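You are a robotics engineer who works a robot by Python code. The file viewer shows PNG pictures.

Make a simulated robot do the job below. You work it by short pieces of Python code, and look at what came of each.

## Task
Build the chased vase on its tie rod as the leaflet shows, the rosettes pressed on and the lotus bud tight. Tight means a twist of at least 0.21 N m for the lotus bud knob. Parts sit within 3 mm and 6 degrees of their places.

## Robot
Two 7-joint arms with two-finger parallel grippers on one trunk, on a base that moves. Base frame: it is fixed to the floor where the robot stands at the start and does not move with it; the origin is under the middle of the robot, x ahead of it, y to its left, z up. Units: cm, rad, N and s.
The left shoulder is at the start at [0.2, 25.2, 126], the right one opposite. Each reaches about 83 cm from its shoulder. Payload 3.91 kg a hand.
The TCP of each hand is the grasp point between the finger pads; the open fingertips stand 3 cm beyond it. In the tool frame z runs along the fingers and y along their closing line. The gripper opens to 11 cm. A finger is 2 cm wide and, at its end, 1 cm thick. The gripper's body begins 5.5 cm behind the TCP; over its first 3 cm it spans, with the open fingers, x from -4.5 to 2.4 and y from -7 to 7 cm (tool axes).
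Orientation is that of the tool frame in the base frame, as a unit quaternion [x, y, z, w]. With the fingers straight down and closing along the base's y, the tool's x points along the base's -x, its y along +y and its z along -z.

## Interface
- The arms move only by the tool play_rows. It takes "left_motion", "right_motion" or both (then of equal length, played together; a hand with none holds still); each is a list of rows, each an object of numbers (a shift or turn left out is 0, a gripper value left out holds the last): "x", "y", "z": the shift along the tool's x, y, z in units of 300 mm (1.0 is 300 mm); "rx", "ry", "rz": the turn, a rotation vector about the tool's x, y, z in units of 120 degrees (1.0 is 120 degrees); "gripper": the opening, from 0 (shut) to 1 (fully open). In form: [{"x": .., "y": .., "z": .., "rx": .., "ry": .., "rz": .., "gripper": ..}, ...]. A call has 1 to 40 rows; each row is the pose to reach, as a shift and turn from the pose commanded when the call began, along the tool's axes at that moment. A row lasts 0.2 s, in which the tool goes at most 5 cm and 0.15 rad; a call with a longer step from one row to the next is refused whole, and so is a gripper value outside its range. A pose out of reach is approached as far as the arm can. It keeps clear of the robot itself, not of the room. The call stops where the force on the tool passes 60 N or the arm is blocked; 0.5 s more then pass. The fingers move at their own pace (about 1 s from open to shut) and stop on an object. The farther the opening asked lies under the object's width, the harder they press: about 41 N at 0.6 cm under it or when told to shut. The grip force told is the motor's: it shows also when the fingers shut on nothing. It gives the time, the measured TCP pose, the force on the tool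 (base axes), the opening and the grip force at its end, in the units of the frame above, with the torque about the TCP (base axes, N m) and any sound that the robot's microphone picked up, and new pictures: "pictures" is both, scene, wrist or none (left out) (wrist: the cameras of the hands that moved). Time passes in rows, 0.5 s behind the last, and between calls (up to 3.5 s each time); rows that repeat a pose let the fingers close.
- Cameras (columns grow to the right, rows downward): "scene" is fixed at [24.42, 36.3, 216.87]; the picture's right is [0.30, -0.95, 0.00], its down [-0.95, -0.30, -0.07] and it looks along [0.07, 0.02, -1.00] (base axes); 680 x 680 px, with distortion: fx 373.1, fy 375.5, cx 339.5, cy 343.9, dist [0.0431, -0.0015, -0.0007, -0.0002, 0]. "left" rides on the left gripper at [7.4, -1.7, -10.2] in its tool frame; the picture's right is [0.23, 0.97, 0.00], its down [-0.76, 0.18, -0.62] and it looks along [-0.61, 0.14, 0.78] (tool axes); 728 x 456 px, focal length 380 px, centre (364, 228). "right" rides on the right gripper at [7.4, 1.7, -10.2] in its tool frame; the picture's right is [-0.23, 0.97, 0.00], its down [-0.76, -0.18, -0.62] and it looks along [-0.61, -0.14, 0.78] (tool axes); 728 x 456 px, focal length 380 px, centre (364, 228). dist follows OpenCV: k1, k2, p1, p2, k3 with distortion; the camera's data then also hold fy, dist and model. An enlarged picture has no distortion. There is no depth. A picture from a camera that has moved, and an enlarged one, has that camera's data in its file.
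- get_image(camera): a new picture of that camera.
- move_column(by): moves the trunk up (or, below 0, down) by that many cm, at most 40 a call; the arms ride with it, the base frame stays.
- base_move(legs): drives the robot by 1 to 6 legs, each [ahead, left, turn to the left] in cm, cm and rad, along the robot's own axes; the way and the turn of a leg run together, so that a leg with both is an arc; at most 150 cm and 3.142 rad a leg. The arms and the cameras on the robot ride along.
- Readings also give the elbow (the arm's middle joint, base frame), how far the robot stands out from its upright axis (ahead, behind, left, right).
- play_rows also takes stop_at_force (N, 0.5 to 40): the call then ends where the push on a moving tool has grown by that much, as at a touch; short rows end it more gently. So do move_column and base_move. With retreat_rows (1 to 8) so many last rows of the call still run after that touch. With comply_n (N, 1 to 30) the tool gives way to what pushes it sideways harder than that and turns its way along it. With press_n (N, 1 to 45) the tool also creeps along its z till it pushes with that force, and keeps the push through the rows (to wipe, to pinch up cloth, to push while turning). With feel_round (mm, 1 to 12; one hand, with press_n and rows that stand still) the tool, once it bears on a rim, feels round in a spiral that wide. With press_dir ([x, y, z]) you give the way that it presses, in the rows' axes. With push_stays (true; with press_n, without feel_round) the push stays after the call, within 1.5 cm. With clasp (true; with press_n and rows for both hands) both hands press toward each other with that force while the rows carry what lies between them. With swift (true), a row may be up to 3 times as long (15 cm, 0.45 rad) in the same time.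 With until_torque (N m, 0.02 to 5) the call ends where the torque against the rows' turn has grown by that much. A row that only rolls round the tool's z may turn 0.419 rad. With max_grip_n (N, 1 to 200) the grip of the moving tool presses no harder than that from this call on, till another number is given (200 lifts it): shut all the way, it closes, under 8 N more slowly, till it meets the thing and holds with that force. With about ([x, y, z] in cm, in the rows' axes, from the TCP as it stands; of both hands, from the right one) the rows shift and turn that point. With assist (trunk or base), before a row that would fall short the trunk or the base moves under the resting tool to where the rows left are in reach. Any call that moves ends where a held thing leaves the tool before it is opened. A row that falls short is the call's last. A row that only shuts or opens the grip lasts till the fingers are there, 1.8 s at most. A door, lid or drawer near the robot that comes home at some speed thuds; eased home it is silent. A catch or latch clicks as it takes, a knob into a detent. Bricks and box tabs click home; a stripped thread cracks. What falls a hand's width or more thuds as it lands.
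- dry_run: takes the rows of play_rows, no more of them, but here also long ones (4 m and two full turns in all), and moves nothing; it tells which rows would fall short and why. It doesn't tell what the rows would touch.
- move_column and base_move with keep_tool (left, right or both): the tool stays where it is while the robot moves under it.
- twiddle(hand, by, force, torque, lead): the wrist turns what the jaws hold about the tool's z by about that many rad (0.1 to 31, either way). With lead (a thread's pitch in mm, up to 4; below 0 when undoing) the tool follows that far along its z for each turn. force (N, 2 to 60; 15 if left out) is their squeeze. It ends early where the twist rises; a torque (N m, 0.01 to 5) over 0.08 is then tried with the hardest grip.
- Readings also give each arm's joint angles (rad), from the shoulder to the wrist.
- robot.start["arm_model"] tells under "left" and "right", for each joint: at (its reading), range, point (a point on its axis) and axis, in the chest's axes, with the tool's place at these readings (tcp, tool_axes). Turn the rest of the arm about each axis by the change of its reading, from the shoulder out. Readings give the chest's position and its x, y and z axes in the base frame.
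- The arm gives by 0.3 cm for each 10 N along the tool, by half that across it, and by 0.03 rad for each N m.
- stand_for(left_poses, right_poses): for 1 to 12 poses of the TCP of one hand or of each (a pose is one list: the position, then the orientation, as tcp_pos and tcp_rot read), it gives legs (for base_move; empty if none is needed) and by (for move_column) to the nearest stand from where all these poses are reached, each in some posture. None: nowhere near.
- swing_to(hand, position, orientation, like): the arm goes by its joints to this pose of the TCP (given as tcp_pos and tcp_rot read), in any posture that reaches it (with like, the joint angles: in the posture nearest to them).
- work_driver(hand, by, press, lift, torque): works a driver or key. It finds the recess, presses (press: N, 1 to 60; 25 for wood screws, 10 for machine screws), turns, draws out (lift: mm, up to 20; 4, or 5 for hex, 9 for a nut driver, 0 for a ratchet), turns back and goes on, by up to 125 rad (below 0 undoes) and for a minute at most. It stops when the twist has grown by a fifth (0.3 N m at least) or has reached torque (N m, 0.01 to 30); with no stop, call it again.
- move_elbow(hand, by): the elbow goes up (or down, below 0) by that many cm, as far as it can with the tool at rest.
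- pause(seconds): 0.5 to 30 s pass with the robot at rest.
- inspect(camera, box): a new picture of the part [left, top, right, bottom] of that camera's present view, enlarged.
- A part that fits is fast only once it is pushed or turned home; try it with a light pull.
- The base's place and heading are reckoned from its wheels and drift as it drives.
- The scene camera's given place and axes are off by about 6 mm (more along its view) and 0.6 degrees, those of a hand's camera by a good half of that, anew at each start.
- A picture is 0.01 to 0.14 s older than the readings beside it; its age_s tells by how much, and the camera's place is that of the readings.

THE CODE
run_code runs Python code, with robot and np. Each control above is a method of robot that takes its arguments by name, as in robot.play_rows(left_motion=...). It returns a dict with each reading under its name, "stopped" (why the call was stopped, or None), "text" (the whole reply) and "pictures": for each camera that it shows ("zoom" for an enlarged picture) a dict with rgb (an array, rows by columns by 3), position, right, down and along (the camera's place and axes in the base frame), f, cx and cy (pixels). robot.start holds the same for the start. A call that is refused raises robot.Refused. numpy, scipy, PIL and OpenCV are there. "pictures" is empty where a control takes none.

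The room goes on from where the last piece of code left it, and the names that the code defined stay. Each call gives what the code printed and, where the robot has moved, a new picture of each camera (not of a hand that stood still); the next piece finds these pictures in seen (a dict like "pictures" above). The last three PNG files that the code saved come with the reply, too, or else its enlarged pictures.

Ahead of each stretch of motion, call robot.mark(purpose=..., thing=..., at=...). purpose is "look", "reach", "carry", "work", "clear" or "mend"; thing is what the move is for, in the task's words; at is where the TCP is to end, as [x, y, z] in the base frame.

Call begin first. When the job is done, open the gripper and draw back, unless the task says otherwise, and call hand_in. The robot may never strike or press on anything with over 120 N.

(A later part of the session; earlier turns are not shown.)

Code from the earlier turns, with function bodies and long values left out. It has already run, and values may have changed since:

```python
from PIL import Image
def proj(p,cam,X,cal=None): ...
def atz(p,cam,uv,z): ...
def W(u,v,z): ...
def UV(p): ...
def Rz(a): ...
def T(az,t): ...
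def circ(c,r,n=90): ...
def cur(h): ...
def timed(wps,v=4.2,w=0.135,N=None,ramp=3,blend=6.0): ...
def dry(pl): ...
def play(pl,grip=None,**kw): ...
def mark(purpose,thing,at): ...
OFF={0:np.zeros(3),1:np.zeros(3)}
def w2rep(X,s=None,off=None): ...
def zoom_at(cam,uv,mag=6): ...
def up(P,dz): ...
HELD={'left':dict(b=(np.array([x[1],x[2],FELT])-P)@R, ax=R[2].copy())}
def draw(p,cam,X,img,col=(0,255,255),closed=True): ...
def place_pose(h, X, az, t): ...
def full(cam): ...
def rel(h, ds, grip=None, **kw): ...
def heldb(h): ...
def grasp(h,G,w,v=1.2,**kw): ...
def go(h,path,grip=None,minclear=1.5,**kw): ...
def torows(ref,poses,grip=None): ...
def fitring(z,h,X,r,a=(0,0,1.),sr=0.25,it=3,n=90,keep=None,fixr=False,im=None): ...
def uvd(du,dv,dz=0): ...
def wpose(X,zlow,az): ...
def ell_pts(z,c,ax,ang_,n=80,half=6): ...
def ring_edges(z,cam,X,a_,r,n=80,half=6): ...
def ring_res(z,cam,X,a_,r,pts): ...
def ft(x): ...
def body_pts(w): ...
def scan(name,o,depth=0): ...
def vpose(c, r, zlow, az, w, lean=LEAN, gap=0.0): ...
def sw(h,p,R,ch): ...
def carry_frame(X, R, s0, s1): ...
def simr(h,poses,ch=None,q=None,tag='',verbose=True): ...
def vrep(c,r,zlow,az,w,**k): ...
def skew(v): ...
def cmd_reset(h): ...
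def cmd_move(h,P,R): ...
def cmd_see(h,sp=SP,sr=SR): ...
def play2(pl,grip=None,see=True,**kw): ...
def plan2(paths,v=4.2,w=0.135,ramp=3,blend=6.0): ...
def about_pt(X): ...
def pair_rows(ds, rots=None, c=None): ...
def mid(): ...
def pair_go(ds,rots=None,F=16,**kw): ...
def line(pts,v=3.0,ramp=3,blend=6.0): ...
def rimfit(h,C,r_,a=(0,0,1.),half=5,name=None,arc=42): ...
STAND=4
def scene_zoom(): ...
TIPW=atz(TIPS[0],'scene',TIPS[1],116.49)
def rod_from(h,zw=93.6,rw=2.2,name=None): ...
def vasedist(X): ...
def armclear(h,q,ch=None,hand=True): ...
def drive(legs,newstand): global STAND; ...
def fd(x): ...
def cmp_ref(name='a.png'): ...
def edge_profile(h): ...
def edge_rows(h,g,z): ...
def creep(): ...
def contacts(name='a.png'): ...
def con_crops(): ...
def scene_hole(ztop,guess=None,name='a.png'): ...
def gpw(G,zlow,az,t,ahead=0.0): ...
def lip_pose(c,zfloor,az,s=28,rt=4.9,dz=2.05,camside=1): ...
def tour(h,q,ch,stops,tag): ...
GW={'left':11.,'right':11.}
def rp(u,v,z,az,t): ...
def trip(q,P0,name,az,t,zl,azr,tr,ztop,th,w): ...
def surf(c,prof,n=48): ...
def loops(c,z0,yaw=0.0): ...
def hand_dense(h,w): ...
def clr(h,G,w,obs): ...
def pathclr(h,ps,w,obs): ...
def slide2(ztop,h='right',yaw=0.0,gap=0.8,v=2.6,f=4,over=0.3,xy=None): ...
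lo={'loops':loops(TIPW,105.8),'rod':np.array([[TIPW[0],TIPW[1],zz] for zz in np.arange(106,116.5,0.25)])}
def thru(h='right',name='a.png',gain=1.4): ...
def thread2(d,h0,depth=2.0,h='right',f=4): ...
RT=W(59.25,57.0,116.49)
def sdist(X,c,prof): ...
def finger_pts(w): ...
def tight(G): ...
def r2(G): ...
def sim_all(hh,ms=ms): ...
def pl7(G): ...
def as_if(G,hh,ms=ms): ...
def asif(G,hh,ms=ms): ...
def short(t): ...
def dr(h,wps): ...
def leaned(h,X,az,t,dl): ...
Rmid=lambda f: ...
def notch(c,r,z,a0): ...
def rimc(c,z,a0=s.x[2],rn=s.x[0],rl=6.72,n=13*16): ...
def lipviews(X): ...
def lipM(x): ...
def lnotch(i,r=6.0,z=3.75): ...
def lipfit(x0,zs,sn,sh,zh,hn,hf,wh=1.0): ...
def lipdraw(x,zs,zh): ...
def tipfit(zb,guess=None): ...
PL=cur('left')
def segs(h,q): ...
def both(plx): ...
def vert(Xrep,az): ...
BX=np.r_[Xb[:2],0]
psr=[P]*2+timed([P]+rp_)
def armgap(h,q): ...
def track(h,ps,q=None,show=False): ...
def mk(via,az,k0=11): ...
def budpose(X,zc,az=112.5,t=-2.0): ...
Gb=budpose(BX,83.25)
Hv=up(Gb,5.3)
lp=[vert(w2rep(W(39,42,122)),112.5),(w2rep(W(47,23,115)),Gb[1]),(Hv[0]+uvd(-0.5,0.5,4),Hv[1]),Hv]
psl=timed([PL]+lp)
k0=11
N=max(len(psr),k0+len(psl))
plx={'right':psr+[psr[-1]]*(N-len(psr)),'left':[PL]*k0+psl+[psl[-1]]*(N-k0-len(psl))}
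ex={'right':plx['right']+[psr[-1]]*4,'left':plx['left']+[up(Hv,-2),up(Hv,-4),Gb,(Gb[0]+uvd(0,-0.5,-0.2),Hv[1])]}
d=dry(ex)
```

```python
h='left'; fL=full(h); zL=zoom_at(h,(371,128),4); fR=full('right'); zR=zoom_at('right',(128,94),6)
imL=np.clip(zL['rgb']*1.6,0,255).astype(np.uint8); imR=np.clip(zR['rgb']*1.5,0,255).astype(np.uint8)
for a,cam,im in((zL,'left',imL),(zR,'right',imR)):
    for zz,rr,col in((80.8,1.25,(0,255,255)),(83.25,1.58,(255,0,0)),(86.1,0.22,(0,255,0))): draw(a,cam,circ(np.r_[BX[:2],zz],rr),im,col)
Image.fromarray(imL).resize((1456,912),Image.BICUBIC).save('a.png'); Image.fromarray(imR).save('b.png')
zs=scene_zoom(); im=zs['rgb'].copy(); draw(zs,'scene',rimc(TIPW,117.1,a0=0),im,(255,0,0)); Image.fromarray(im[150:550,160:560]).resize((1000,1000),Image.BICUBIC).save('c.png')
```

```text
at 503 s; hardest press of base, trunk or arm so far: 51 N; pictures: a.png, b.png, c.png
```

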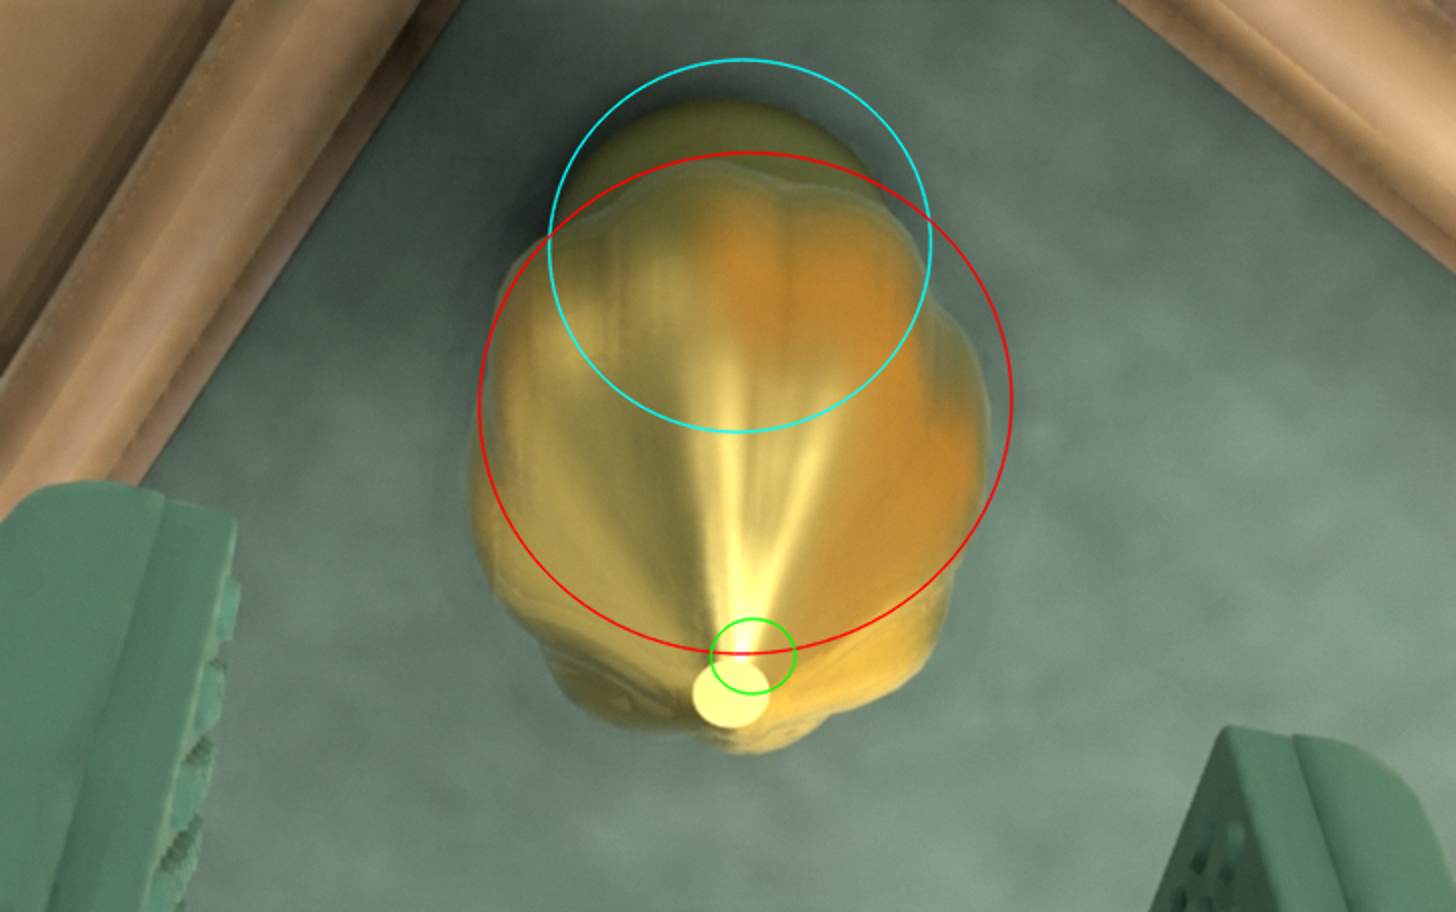

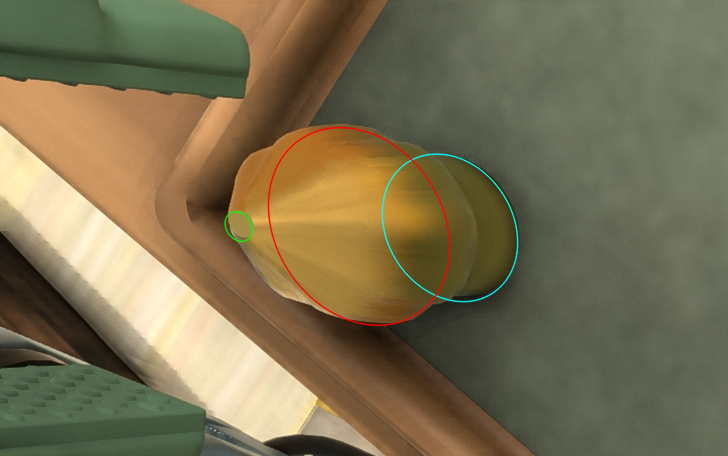

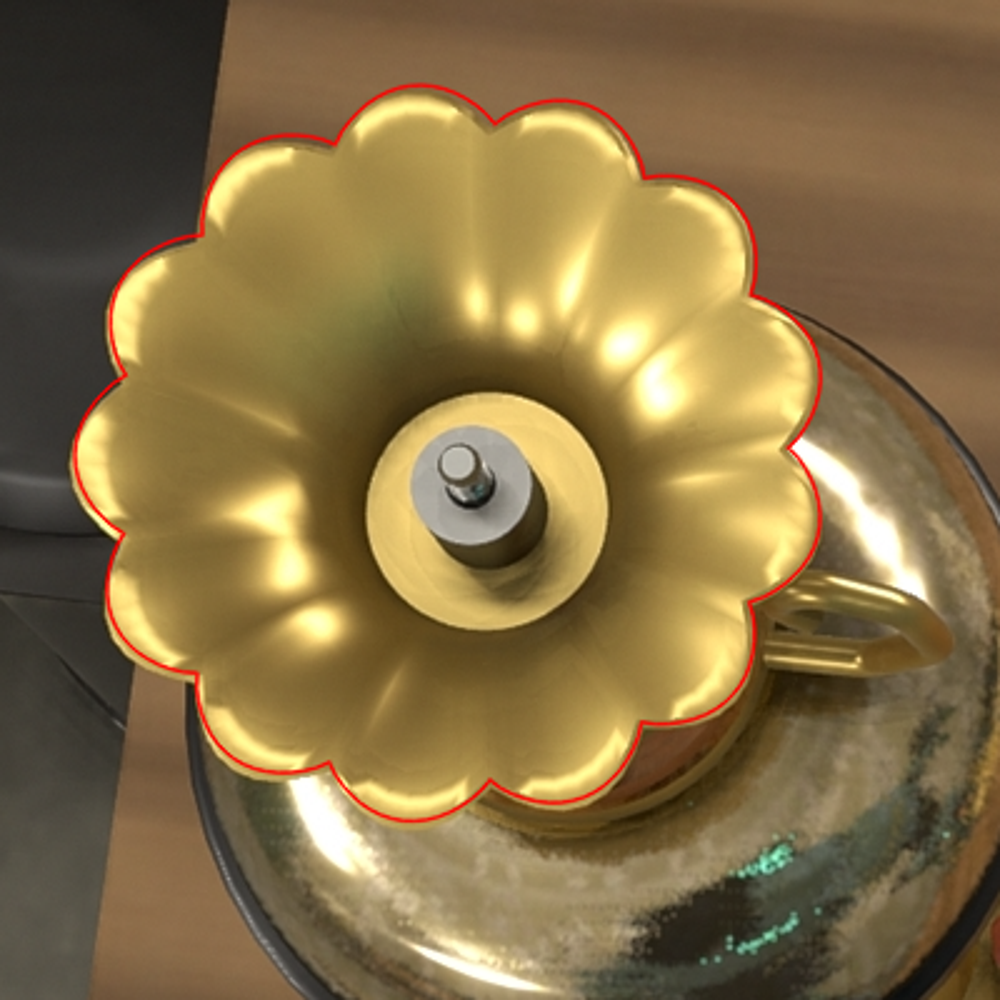

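```python
tipuv,tr=tipfit(zL,(365,346)); Xt=atz(zL,h,tipuv,86.1); print(tipuv,tr,UV(Xt),UV(BX))
C=np.array(zL['position']); toC=(C-Xt)*[1,1,0]; toC/=np.linalg.norm(toC)
Xf,rf,qf=fitring(zL,h,np.r_[Xt[:2],80.8],1.22,sr=0.15,keep=lambda d:d@toC>0.45,n=180,fixr=True); print(UV(Xf),rf,qf)
BXL=np.r_[(Xt[:2]+Xf[:2])/2,0]; Gb=budpose(BXL,83.25); d=dry({h:[up(Gb,3),Gb]})
if 'every row' in d['text']:
    r=grasp(h,Gb,4.6,v=1.5,pictures='wrist')
    fL=full(h); zL2=zoom_at(h,proj(fL,h,BXL+[0,0,83.3]),3); im=np.clip(zL2['rgb']*1.6,0,255).astype(np.uint8)
    for zz,rr,col in((80.8,1.22,(0,255,255)),(83.25,1.58,(255,0,0)),(86.1,0.22,(0,255,0))): draw(zL2,h,circ(np.r_[BXL[:2],zz],rr),im,col)
    Image.fromarray(im).resize((1456,912),Image.BICUBIC).save('a.png')
```

```text
[366.87 336.62] 21.675455981530703 [50.77 18.87 86.1 ] [50.79 19.01  0.  ]
[50.83 18.77 80.8 ] 1.22 0.8571428571428571
every row is in reach
t 504.7 stopped: None
  left uvz [50.89 19.01 85.29] F [-0.4, -1.5, -0.1] M [0.01, -0.02, -0.02] w 3.0 g 40.7 elbow [ 43.15  48.43 112.6 ] q [1.696, -0.307, -1.848, 1.274, 1.421, -1.271, 0.25]
  > left joints allow a turn about the tool's z of: [0.873, -2.793]
  > hardest press of base, trunk or arm so far: 51 N
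  > stops so far: 3
  off [0.11 0.13 0.04] 0.53
at 505 s; hardest press of base, trunk or arm so far: 51 N; pictures: scene, left, a.png
```

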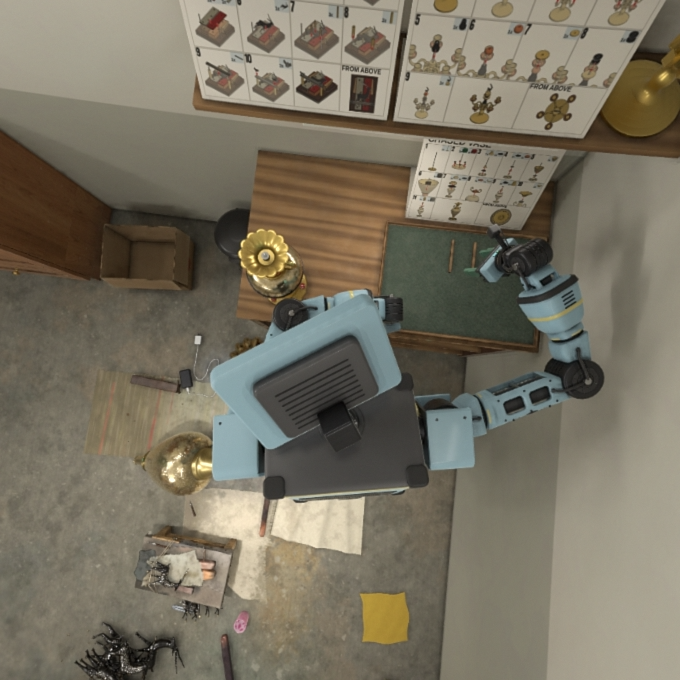

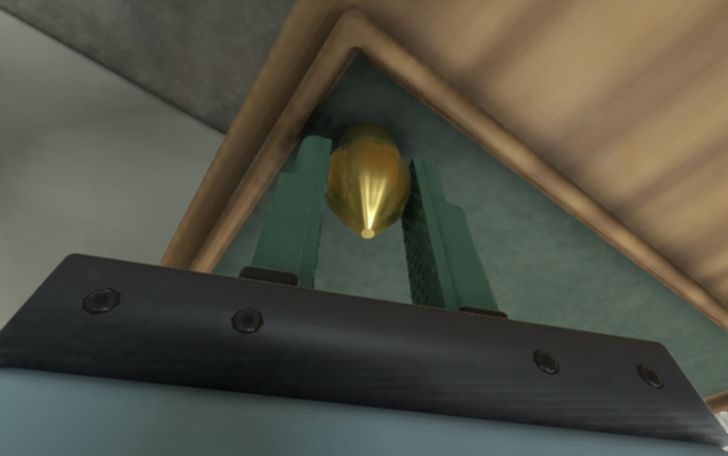

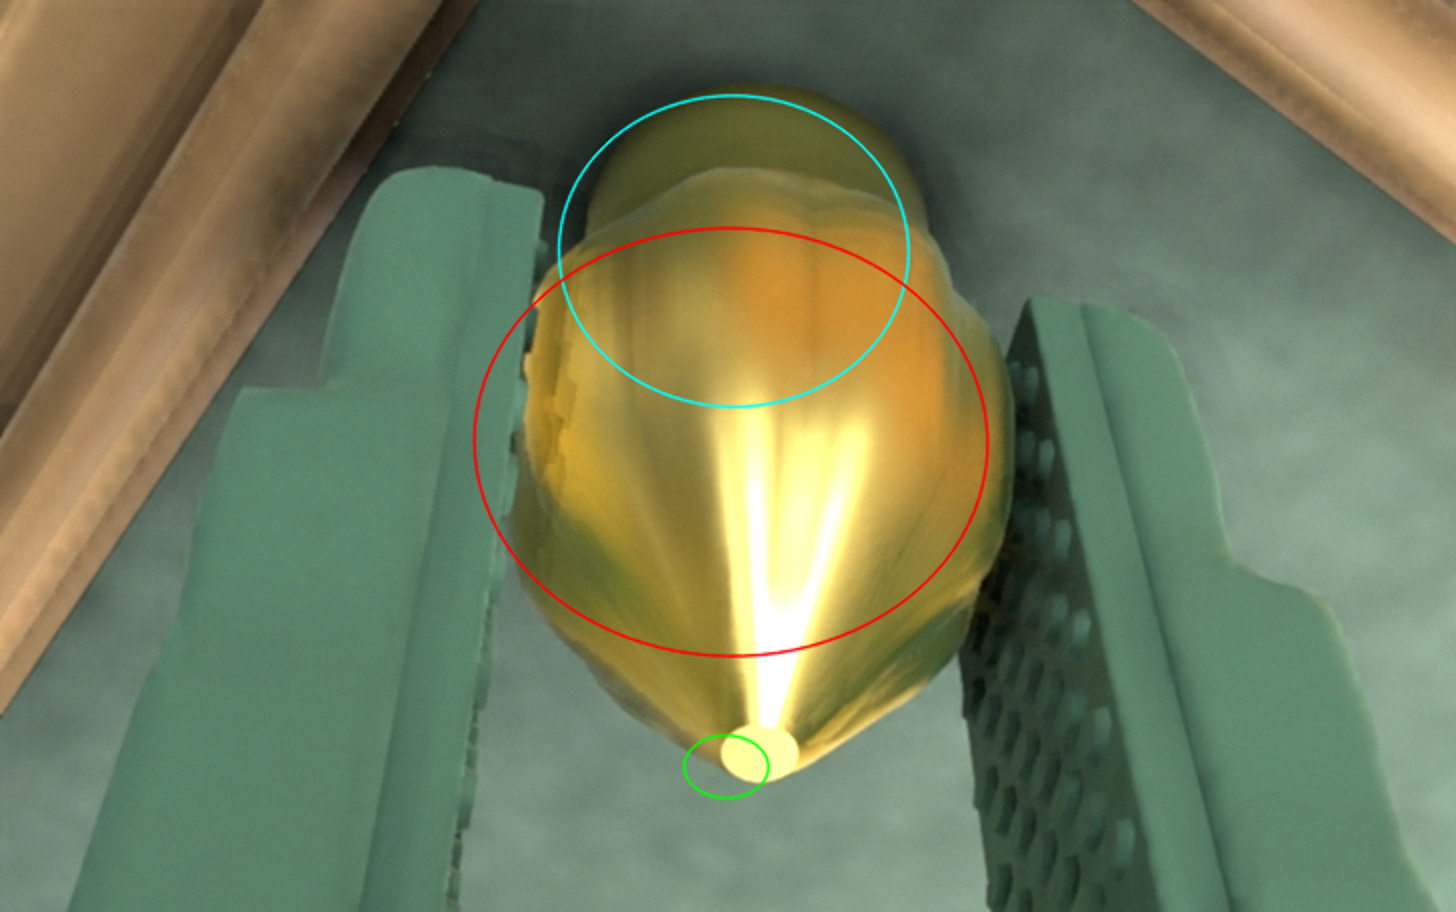

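```python
Xt=atz(zL2,h,(379.5,376.5),86.1); im=np.clip(zL2['rgb']*1.8,0,255).astype(np.uint8)
Xf,rf,qf=fitring(zL2,h,np.r_[Xt[:2],80.8],1.2,sr=0.12,keep=lambda d:d@toC>0.2,n=180,im=im); print(UV(Xt),UV(Xf),rf,qf)
Image.fromarray(im).resize((1456,912),Image.BICUBIC).save('a.png')
P=cur(h); print('foot in tool',(Xf-P[0])@P[1],'tip in tool',(Xt-P[0])@P[1],'up in tool',P[1][2])
HELD[h]=dict(b=(Xf-P[0])@P[1],ax=P[1][2].copy(),th=5.3,tip=(Xt-P[0])@P[1]); GW[h]=3.0
for az in(112.5,90,140,170,200):
    R=Rz(-OFF[STAND][2])@T(az,-1.0); Hh=(RT+[0,0,1.6]-R@HELD[h]['b'],R)
    path=[up(P,8),(w2rep(W(47,23,115)),P[1]),(w2rep(W(46,38,127)),P[1]),(Hh[0]+uvd(-3,-4,2.5),R),Hh]
    ps=timed([P]+path); print(az,len(ps)); q=track(h,ps); print('   ',q.round(2),dr(h,path))
```

```text
[50.89 19.   86.1 ] [50.86 19.02 80.8 ] 1.1756447744125431 0.9873417721518988
foot in tool [ 0.19 -0.02  4.49] tip in tool [-0.05 -0.   -0.81] up in tool [-0.04 -0.   -1.  ]
112.5 21
  min gaps drum/fore/hand [2.9 3.1 2.6] at elbow [ 44.5  53.2 123. ] margin 0.1
    [ 2.4   0.53 -1.67  1.41  1.98 -1.77 -0.47] every row is in reach
90 21
  min gaps drum/fore/hand [2.9 3.1 2.6] at elbow [ 44.5  53.2 123. ] margin 0.1
    [ 2.38  0.53 -1.63  1.41  1.96 -1.8  -0.85] every row is in reach
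140 21
  min gaps drum/fore/hand [2.9 3.1 2.6] at elbow [ 44.5  53.2 123.1] margin 0.1
    [ 2.44  0.52 -1.72  1.42  2.   -1.74  0.  ] every row is in reach
170 24
  min gaps drum/fore/hand [2.9 3.2 2.6] at elbow [ 44.4  53.4 123.5] margin 0.1
    [ 2.51  0.51 -1.84  1.42  2.07 -1.68  0.5 ] every row is in reach
200 28
  min gaps drum/fore/hand [2.9 3.2 2.6] at elbow [ 44.5  53.4 123.5] margin 0.1
    [ 2.55  0.5  -1.9   1.42  2.1  -1.65  1.01] every row is in reach
at 505 s; hardest press of base, trunk or arm so far: 51 N; pictures: scene, a.png
```

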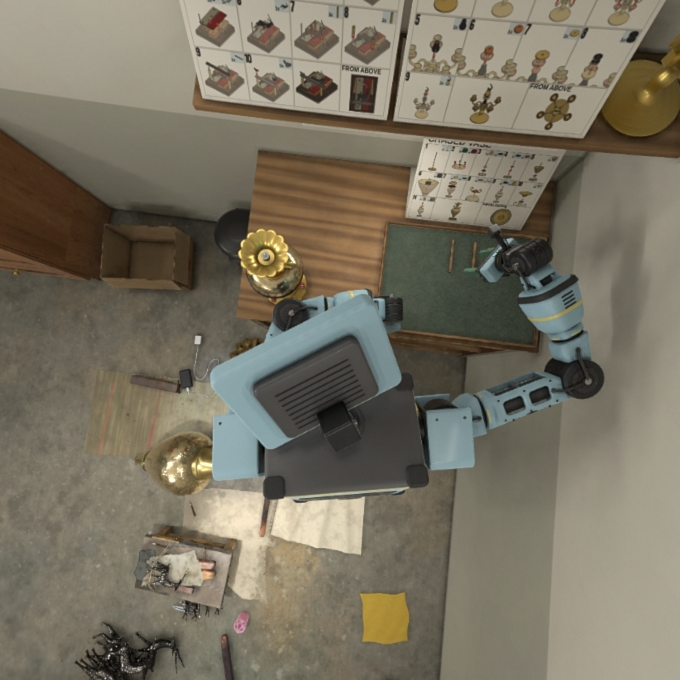

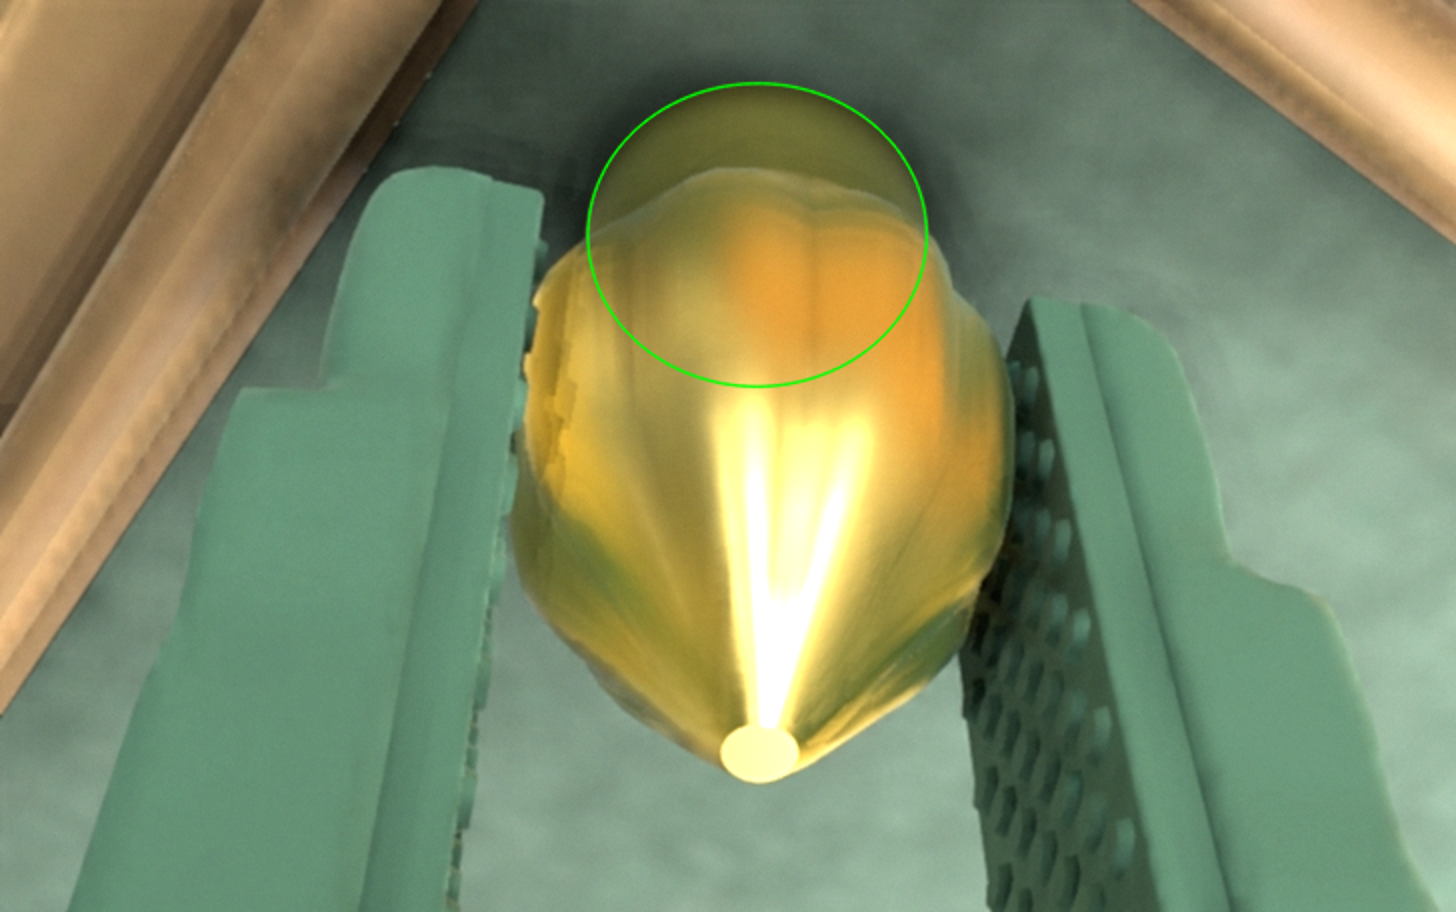

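```python
def Rb(az): return place_pose(h,RT,az,-2.4)[1]
Hh=place_pose(h,RT+[0,0,1.5],215,-2.4)
best=None
for via in([(47,23,115),(46,38,127)],[(48,19,118),(42,32,129),(47,47,129)],[(48,18,120),(40,30,130),(44,46,130)],[(46,19,116),(38,30,126),(42,46,128)],[(47,19,119),(42,30,128)]):
    n=len(via); azs=[112.5+(215-112.5)*f for f in {2:(0.25,0.65),3:(0.25,0.5,0.8)}[n]]
    path=[up(P,8)]+[(w2rep(W(*v)),Rb(a)) for v,a in zip(via,azs)]+[(Hh[0]+uvd(-2.5,-2.5,2.2),Hh[1]),Hh]
    ps=timed([P]+path); print(via,len(ps)); q=track(h,ps); print('   ',q.round(2),dr(h,path))
```

```text
[(47, 23, 115), (46, 38, 127)] 22
  min gaps drum/fore/hand [2.9 3.2 2.5] at elbow [ 44.5  53.2 123.4] margin 0.1
    [ 2.5   0.52 -1.82  1.44  2.03 -1.68  1.3 ] every row is in reach
[(48, 19, 118), (42, 32, 129), (47, 47, 129)] 23
  min gaps drum/fore/hand [4.3 3.7 2.5] at elbow [ 44.2  50.5 124. ] margin 0.1
    [ 2.51  0.52 -1.82  1.44  2.03 -1.68  1.3 ] left hand would fall short: row 12, 13, 14, 15, 16 (row 12: the arm would meet the robot's body; short by 1.6 cm and 0.035 rad; another posture of the
[(48, 18, 120), (40, 30, 130), (44, 46, 130)] 24
  min gaps drum/fore/hand [4.5 3.8 2.5] at elbow [ 44.3  50.  121.6] margin 0.1
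    [ 2.5   0.52 -1.82  1.44  2.03 -1.69  1.3 ] left hand would fall short: row 8, 9, 10, 12, 13, 14, 15, 16, 17, 18, 19, 20, 21 (row 8: the arm would meet the robot's body; short by 2.8 cm and 0.05
[(46, 19, 116), (38, 30, 126), (42, 46, 128)] 24
  min gaps drum/fore/hand [4.1 3.7 2.5] at elbow [ 44.2  50.7 123.4] margin 0.1
    [ 2.49  0.52 -1.8   1.44  2.02 -1.69  1.31] left hand would fall short: row 12, 13, 14, 15, 16, 17 (row 12: the arm would meet the robot's body; short by 3.2 cm and 0.087 rad; another posture of
[(47, 19, 119), (42, 30, 128)] 24
  min gaps drum/fore/hand [4.2 3.7 2.5] at elbow [ 44.2  50.5 123.9] margin 0.1
    [ 2.51  0.52 -1.83  1.44  2.03 -1.68  1.3 ] left hand would fall short: row 13, 14, 15, 16, 17 (row 13: the arm would meet the robot's body; short by 1.7 cm and 0.07 rad; another posture of the
at 505 s; hardest press of base, trunk or arm so far: 51 N; pictures: scene
```

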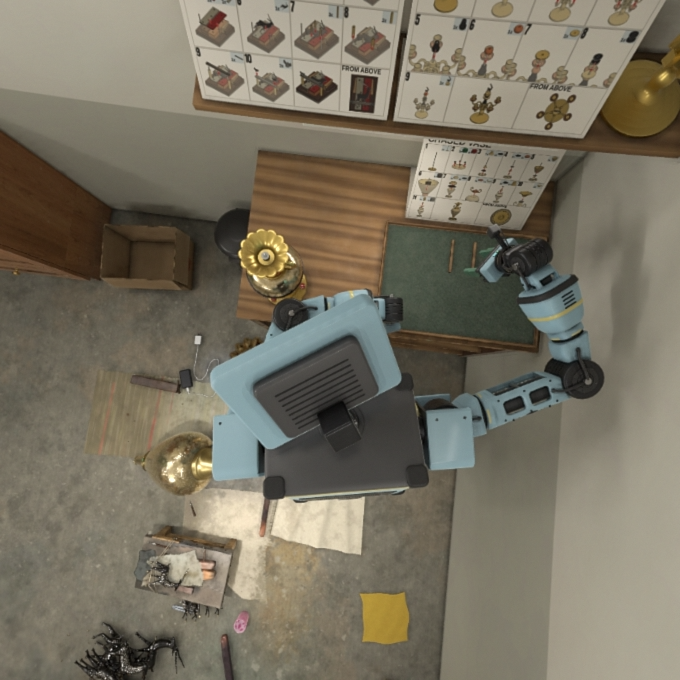

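```python
cands=[]
for via in([(48,19,117),(44,31,123),(48,46,126)],[(47,19,115),(42,32,121),(46,46,126)],[(47,21,115),(41,36,121),(47,48,126)],[(49,19,118),(46,32,126),(50,46,127)]):
    n=len(via); azs=[112.5+(215-112.5)*f for f in (0.25,0.5,0.8)]
    path=[up(P,8)]+[(w2rep(W(*v)),Rb(a)) for v,a in zip(via,azs)]+[(Hh[0]+uvd(-2.5,-2.5,2.0),Hh[1]),Hh]
    ps=timed([P]+path); print(via,len(ps)); q=track(h,ps); print('   ',q.round(2),dr(h,path)); cands.append(path)
    print('   ',[UV(p+R@HELD[h]['b']-RT).round(1).tolist() for p,R in ps[-6:]])
```

```text
[(48, 19, 117), (44, 31, 123), (48, 46, 126)] 22
  min gaps drum/fore/hand [4.2 3.7 2.5] at elbow [ 44.2  50.5 123.8] margin 0.1
    [ 2.49  0.52 -1.81  1.44  2.02 -1.69  1.31] every row is in reach
    [[-9.8, -9.0, 4.6], [-6.9, -6.1, 4.2], [-4.0, -3.7, 3.6], [-1.7, -1.7, 2.8], [-0.4, -0.4, 1.8], [0.0, 0.0, 1.5]]
[(47, 19, 115), (42, 32, 121), (46, 46, 126)] 22
  min gaps drum/fore/hand [4.1 3.7 2.5] at elbow [ 44.2  50.7 123.7] margin 0.1
    [ 2.48  0.52 -1.79  1.44  2.01 -1.7   1.31] every row is in reach
    [[-10.8, -8.4, 4.5], [-7.5, -6.0, 4.2], [-4.2, -3.6, 3.6], [-1.7, -1.7, 2.8], [-0.4, -0.4, 1.8], [0.0, 0.0, 1.5]]
[(47, 21, 115), (41, 36, 121), (47, 48, 126)] 22
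  min gaps drum/fore/hand [3.5 3.4 2.5] at elbow [ 44.3  52.  123.8] margin 0.1
    [ 2.48  0.52 -1.79  1.44  2.01 -1.7   1.31] every row is in reach
    [[-10.9, -7.6, 4.4], [-7.5, -5.3, 4.2], [-4.2, -3.4, 3.6], [-1.8, -1.7, 2.8], [-0.4, -0.4, 1.8], [0.0, 0.0, 1.5]]
[(49, 19, 118), (46, 32, 126), (50, 46, 127)] 23
  min gaps drum/fore/hand [4.2 3.7 2.5] at elbow [ 44.2  50.4 123.4] margin 0.1
    [ 2.51  0.51 -1.83  1.44  2.04 -1.67  1.3 ] every row is in reach
    [[-8.2, -9.0, 5.4], [-5.8, -6.0, 4.7], [-3.6, -3.7, 3.8], [-1.6, -1.7, 2.8], [-0.4, -0.4, 1.8], [0.0, 0.0, 1.5]]
at 505 s; hardest press of base, trunk or arm so far: 51 N; pictures: scene
```

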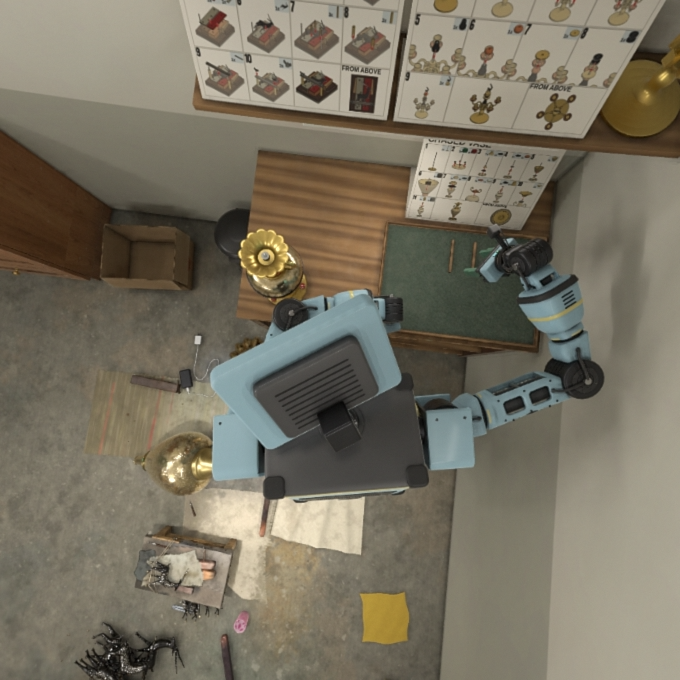

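```python
Hh=place_pose(h,RT+[0,0,3.7],215,-2.4)
path=cands[0][:-2]+[Hh]
ps=timed([P]+path); track(h,ps); print([UV(p+R@HELD[h]['b']-RT).round(1).tolist() for p,R in ps[-6:]])
mark('carry','lotus bud',Hh[0]-[0,0,3.8])
r=go(h,path); print(UV(heldb(h)-RT))
fL=full(h); zL3=zoom_at(h,proj(fL,h,RT+[0,0,2.0]),3); im=np.clip(zL3['rgb']*1.3,0,255).astype(np.uint8); Pc,Rc=cur(h)
draw(zL3,h,circ(RT,0.31),im,(255,0,0)); draw(zL3,h,circ(RT-[0,0,1.2],1.1),im,(255,0,0)); draw(zL3,h,circ(heldb(h),1.176),im,(0,255,0))
Image.fromarray(im).resize((1456,912),Image.BICUBIC).save('a.png'); print('tip px now',proj(fL,h,Pc+Rc@HELD[h]['tip']))
```

```text
min gaps drum/fore/hand [4.2 3.7 4.7] at elbow [ 44.2  50.5 123.6] margin 0.1
[[-10.3, -9.7, 4.7], [-7.6, -6.7, 4.6], [-4.6, -4.0, 4.2], [-2.0, -1.8, 3.9], [-0.5, -0.4, 3.8], [0.0, 0.0, 3.7]]
 left err 0.01 clear 1.8 end 4.7 margin 0.07 q [ 2.29  0.51 -1.42  1.39  1.81 -1.94  1.37] elbow [ 36.06  73.86 131.55] min v 48.6 min z 112.9
every row is in reach
t 509.5 stopped: None
  left uvz [ 58.9   56.96 124.8 ] F [-0.1, 0.3, -2.2] M [-0.01, -0.04, -0.03] w 2.99 g 40.7 elbow [ 34.55  73.76 135.02] q [2.426, 0.517, -1.641, 1.408, 1.948, -1.81, 1.342]
  > left joints allow a turn about the tool's z of: [4.363, -1.745]
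  > hardest press of base, trunk or arm so far: 51 N
  > stops so far: 3
[-0.32 -0.07  3.82]
tip px now [367.67 233.57]
at 510 s; hardest press of base, trunk or arm so far: 51 N; pictures: scene, left, a.png
```

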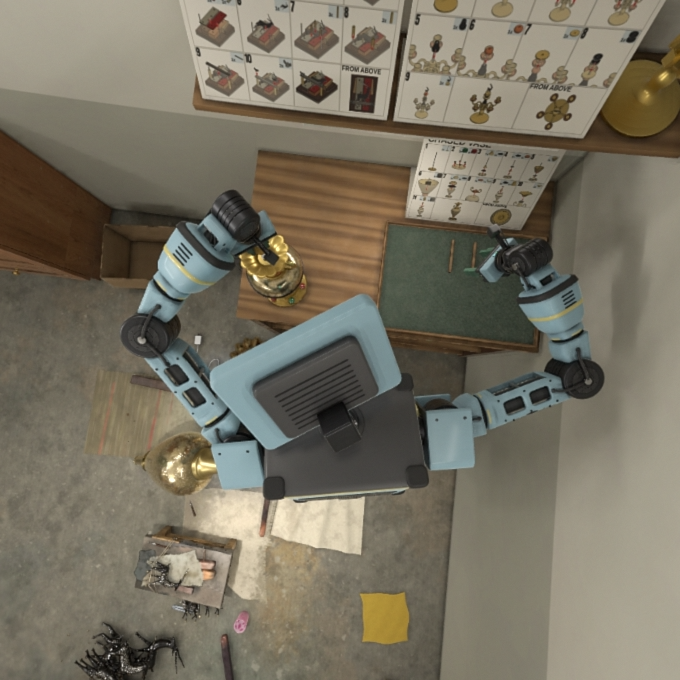

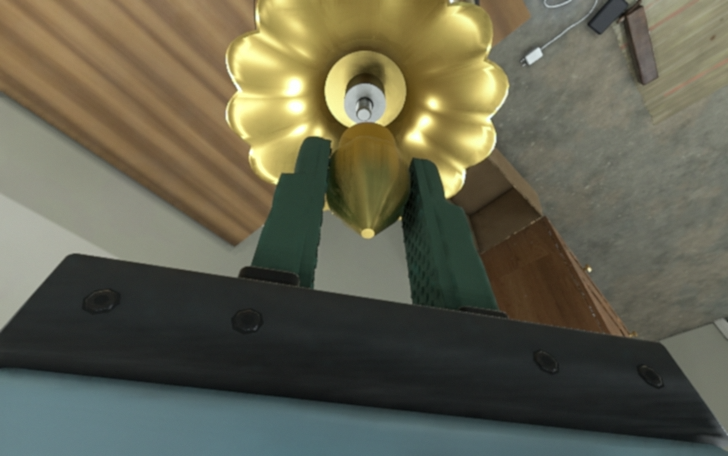

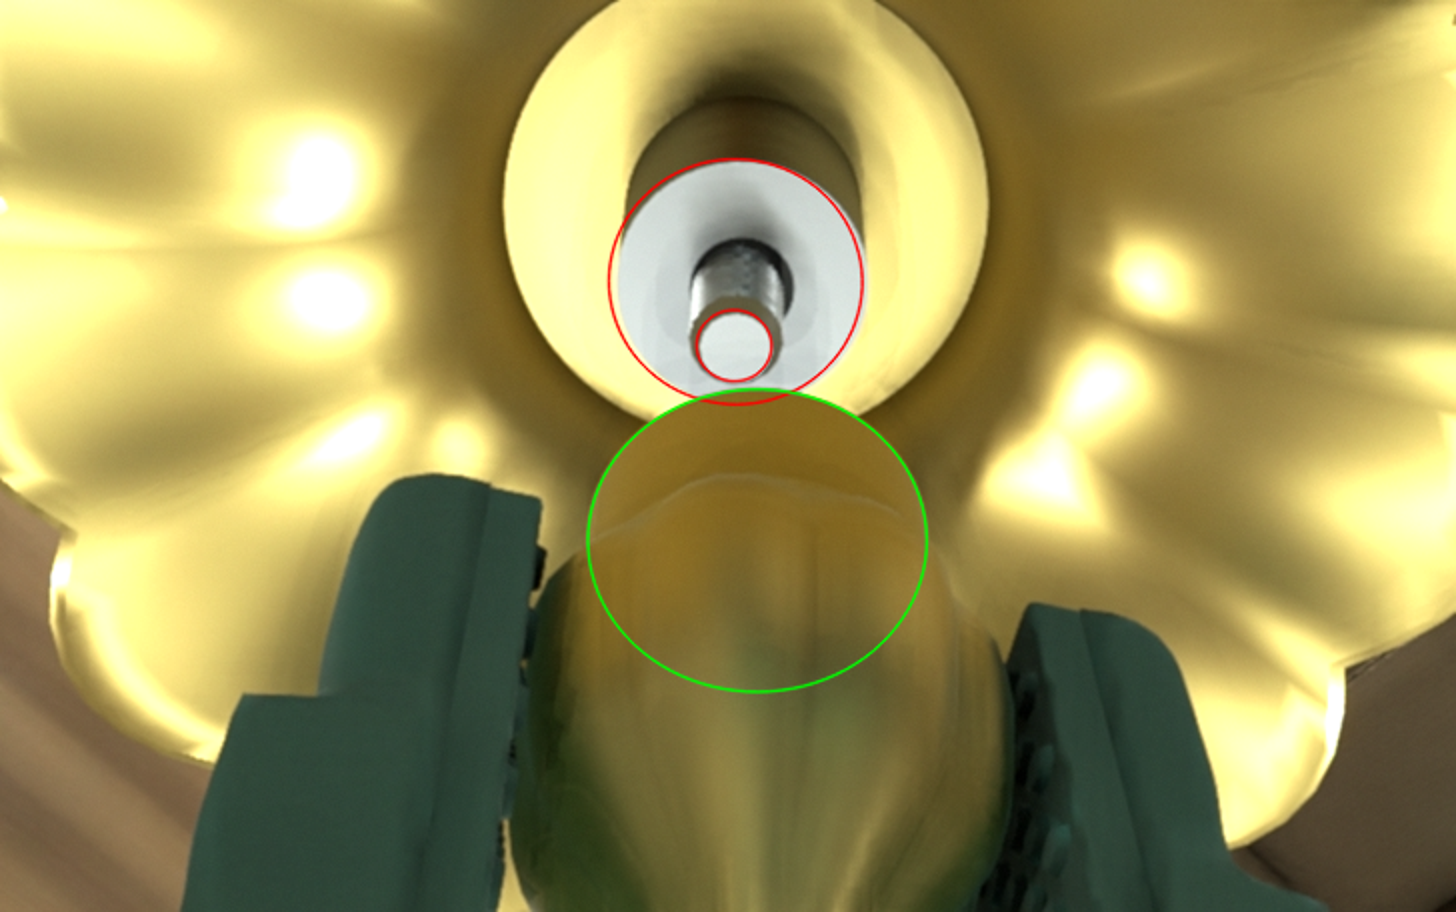

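```python
Xs3,rs3,qs3=fitring(zL3,h,RT-[0,0,1.2],1.08,sr=0.15,keep=lambda d:d@((np.array(zL3['position'])-RT)*[1,1,0])>-3); Xl3,rl3,ql3=fitring(zL3,h,RT-[0,0,2.7],2.22,sr=0.2)
Xt3,rt3,qt3=fitring(zL3,h,RT,0.31,sr=0.05); print('spacer',UV(Xs3-RT),rs3,qs3,'floor',UV(Xl3-RT),rl3,ql3,'tip',UV(Xt3-RT),rt3,qt3)
d=(Xt3-heldb(h))*[1,1,0]; dz=heldb(h)[2]-RT[2]-0.55
r=rel(h,[d*f_+[0,0,-dz*g_] for f_,g_ in((0.4,0.2),(0.85,0.55),(1,0.85),(1,1),(1,1))]); print(UV(heldb(h)-RT))
def budcheck(name='a.png'):
    fL=full(h); z=zoom_at(h,proj(fL,h,RT-[0,0,0.5]),4); im=np.clip(z['rgb']*1.3,0,255).astype(np.uint8); tc=(np.array(z['position'])-RT)*[1,1,0]; tc/=np.linalg.norm(tc)
    Xl,rl,ql=fitring(z,h,RT-[0,0,2.7],rl3,sr=0.2,keep=lambda d:d@tc>-0.2,fixr=True,im=im); Xf,rf,qf=fitring(z,h,heldb(h),1.176,sr=0.1,keep=lambda d:d@tc>0.2,fixr=True,im=im,n=120)
    Image.fromarray(im).resize((1456,912),Image.BICUBIC).save(name); tip=Xl-(Xl3-Xt3); print('tip from floor',UV(tip-RT),ql,'foot',UV(Xf-heldb(h)),qf,'foot-tip',UV(Xf-tip)); return Xf-tip,z
off,zc=budcheck()
```

```text
spacer [-0.03  0.05 -1.2 ] 1.1009852170622043 0.9454545454545454 floor [-0.05  0.06 -2.7 ] 2.2188666677333484 0.8783783783783784 tip [-0.    0.02  0.  ] 0.2946395178548262 0.9222222222222223
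t 510.8 stopped: None
  left uvz [ 59.21  57.12 121.52] F [0.6, 0.1, -1.7] M [0.01, 0.01, 0.01] w 2.99 g 41.3 elbow [ 34.45  74.83 133.24] q [2.372, 0.543, -1.651, 1.463, 1.909, -1.758, 1.36]
  > left joints allow a turn about the tool's z of: [4.363, -1.745]
  > hardest press of base, trunk or arm so far: 51 N
  > stops so far: 3
[-0.02  0.09  0.54]
tip from floor [-0.07 -0.06  0.  ] 1.0 foot [-0.01 -0.01  0.  ] 0.9615384615384616 foot-tip [0.04 0.14 0.54]
at 511 s; hardest press of base, trunk or arm so far: 51 N; pictures: scene, left, a.png
```

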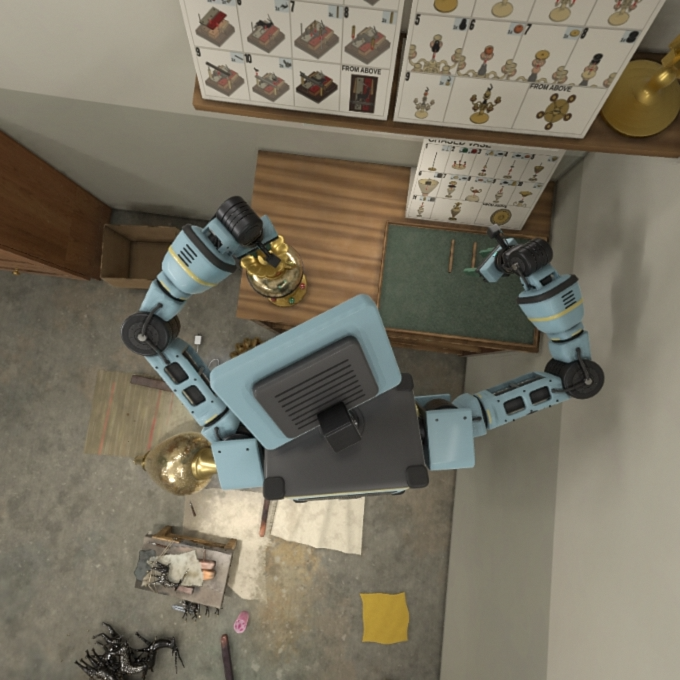

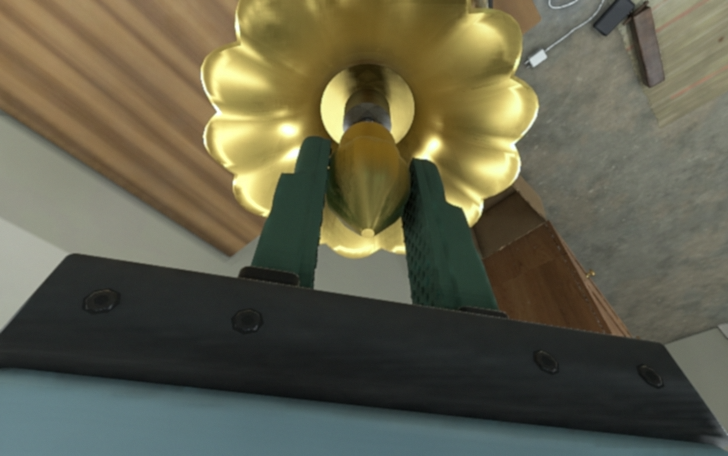

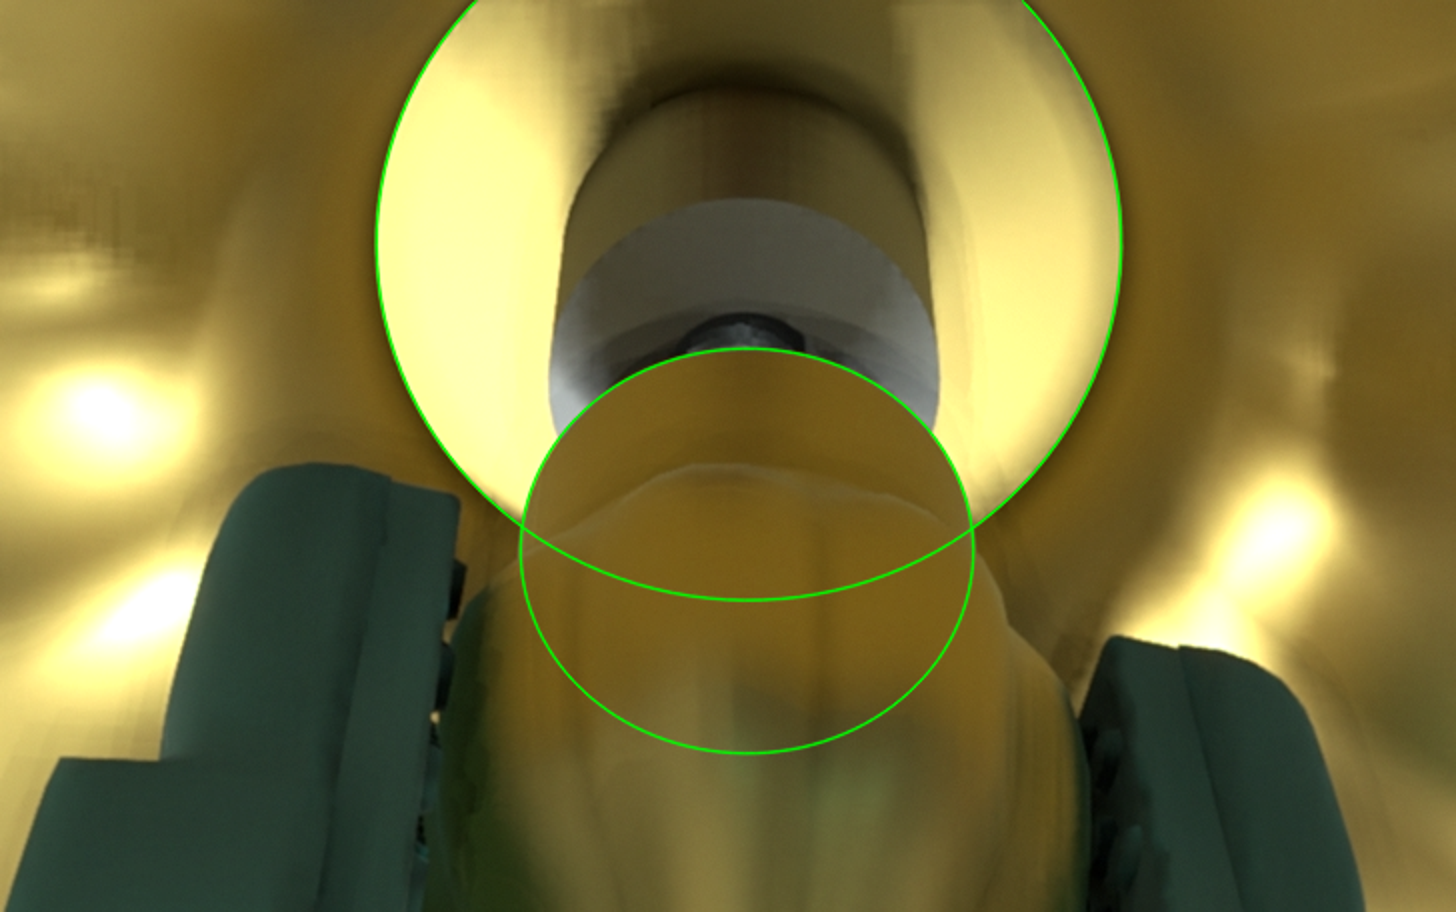

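```python
dl=uvd(-0.02,-0.12)
r=rel(h,[dl+[0,0,-k] for k in(0.12,0.3,0.5,0.7,0.9,1.1,1.3,1.5)],stop_at_force=3); print(UV(heldb(h)-RT))
off,zc=budcheck()
```

```text
t 512.8 stopped: stopped in row 7 (left hand): the force on the tool changed by as much as was asked; the commanded pose now lies on the row's line, as far along as the tool got
  left uvz [ 59.24  57.01 120.5 ] F [0.0, 1.2, 0.2] M [0.01, 0.07, -0.03] w 2.99 g 40.8 elbow [ 34.8   75.08 132.98] q [2.356, 0.548, -1.653, 1.485, 1.899, -1.744, 1.372]
  > left joints allow a turn about the tool's z of: [4.363, -1.745]
  > hardest press of base, trunk or arm so far: 51 N
  > stops so far: 3
  > stopped in row 7 (left hand): the force on the tool changed by as much as was asked; the commanded pose now lies on the row's line, as far along as the tool got
[ 0.   -0.02 -0.48]
tip from floor [0.03 0.02 0.  ] 1.0 foot [-0.02 -0.01  0.  ] 0.9423076923076923 foot-tip [-0.05 -0.05 -0.48]
at 513 s; hardest press of base, trunk or arm so far: 51 N; pictures: scene, left, a.png
```

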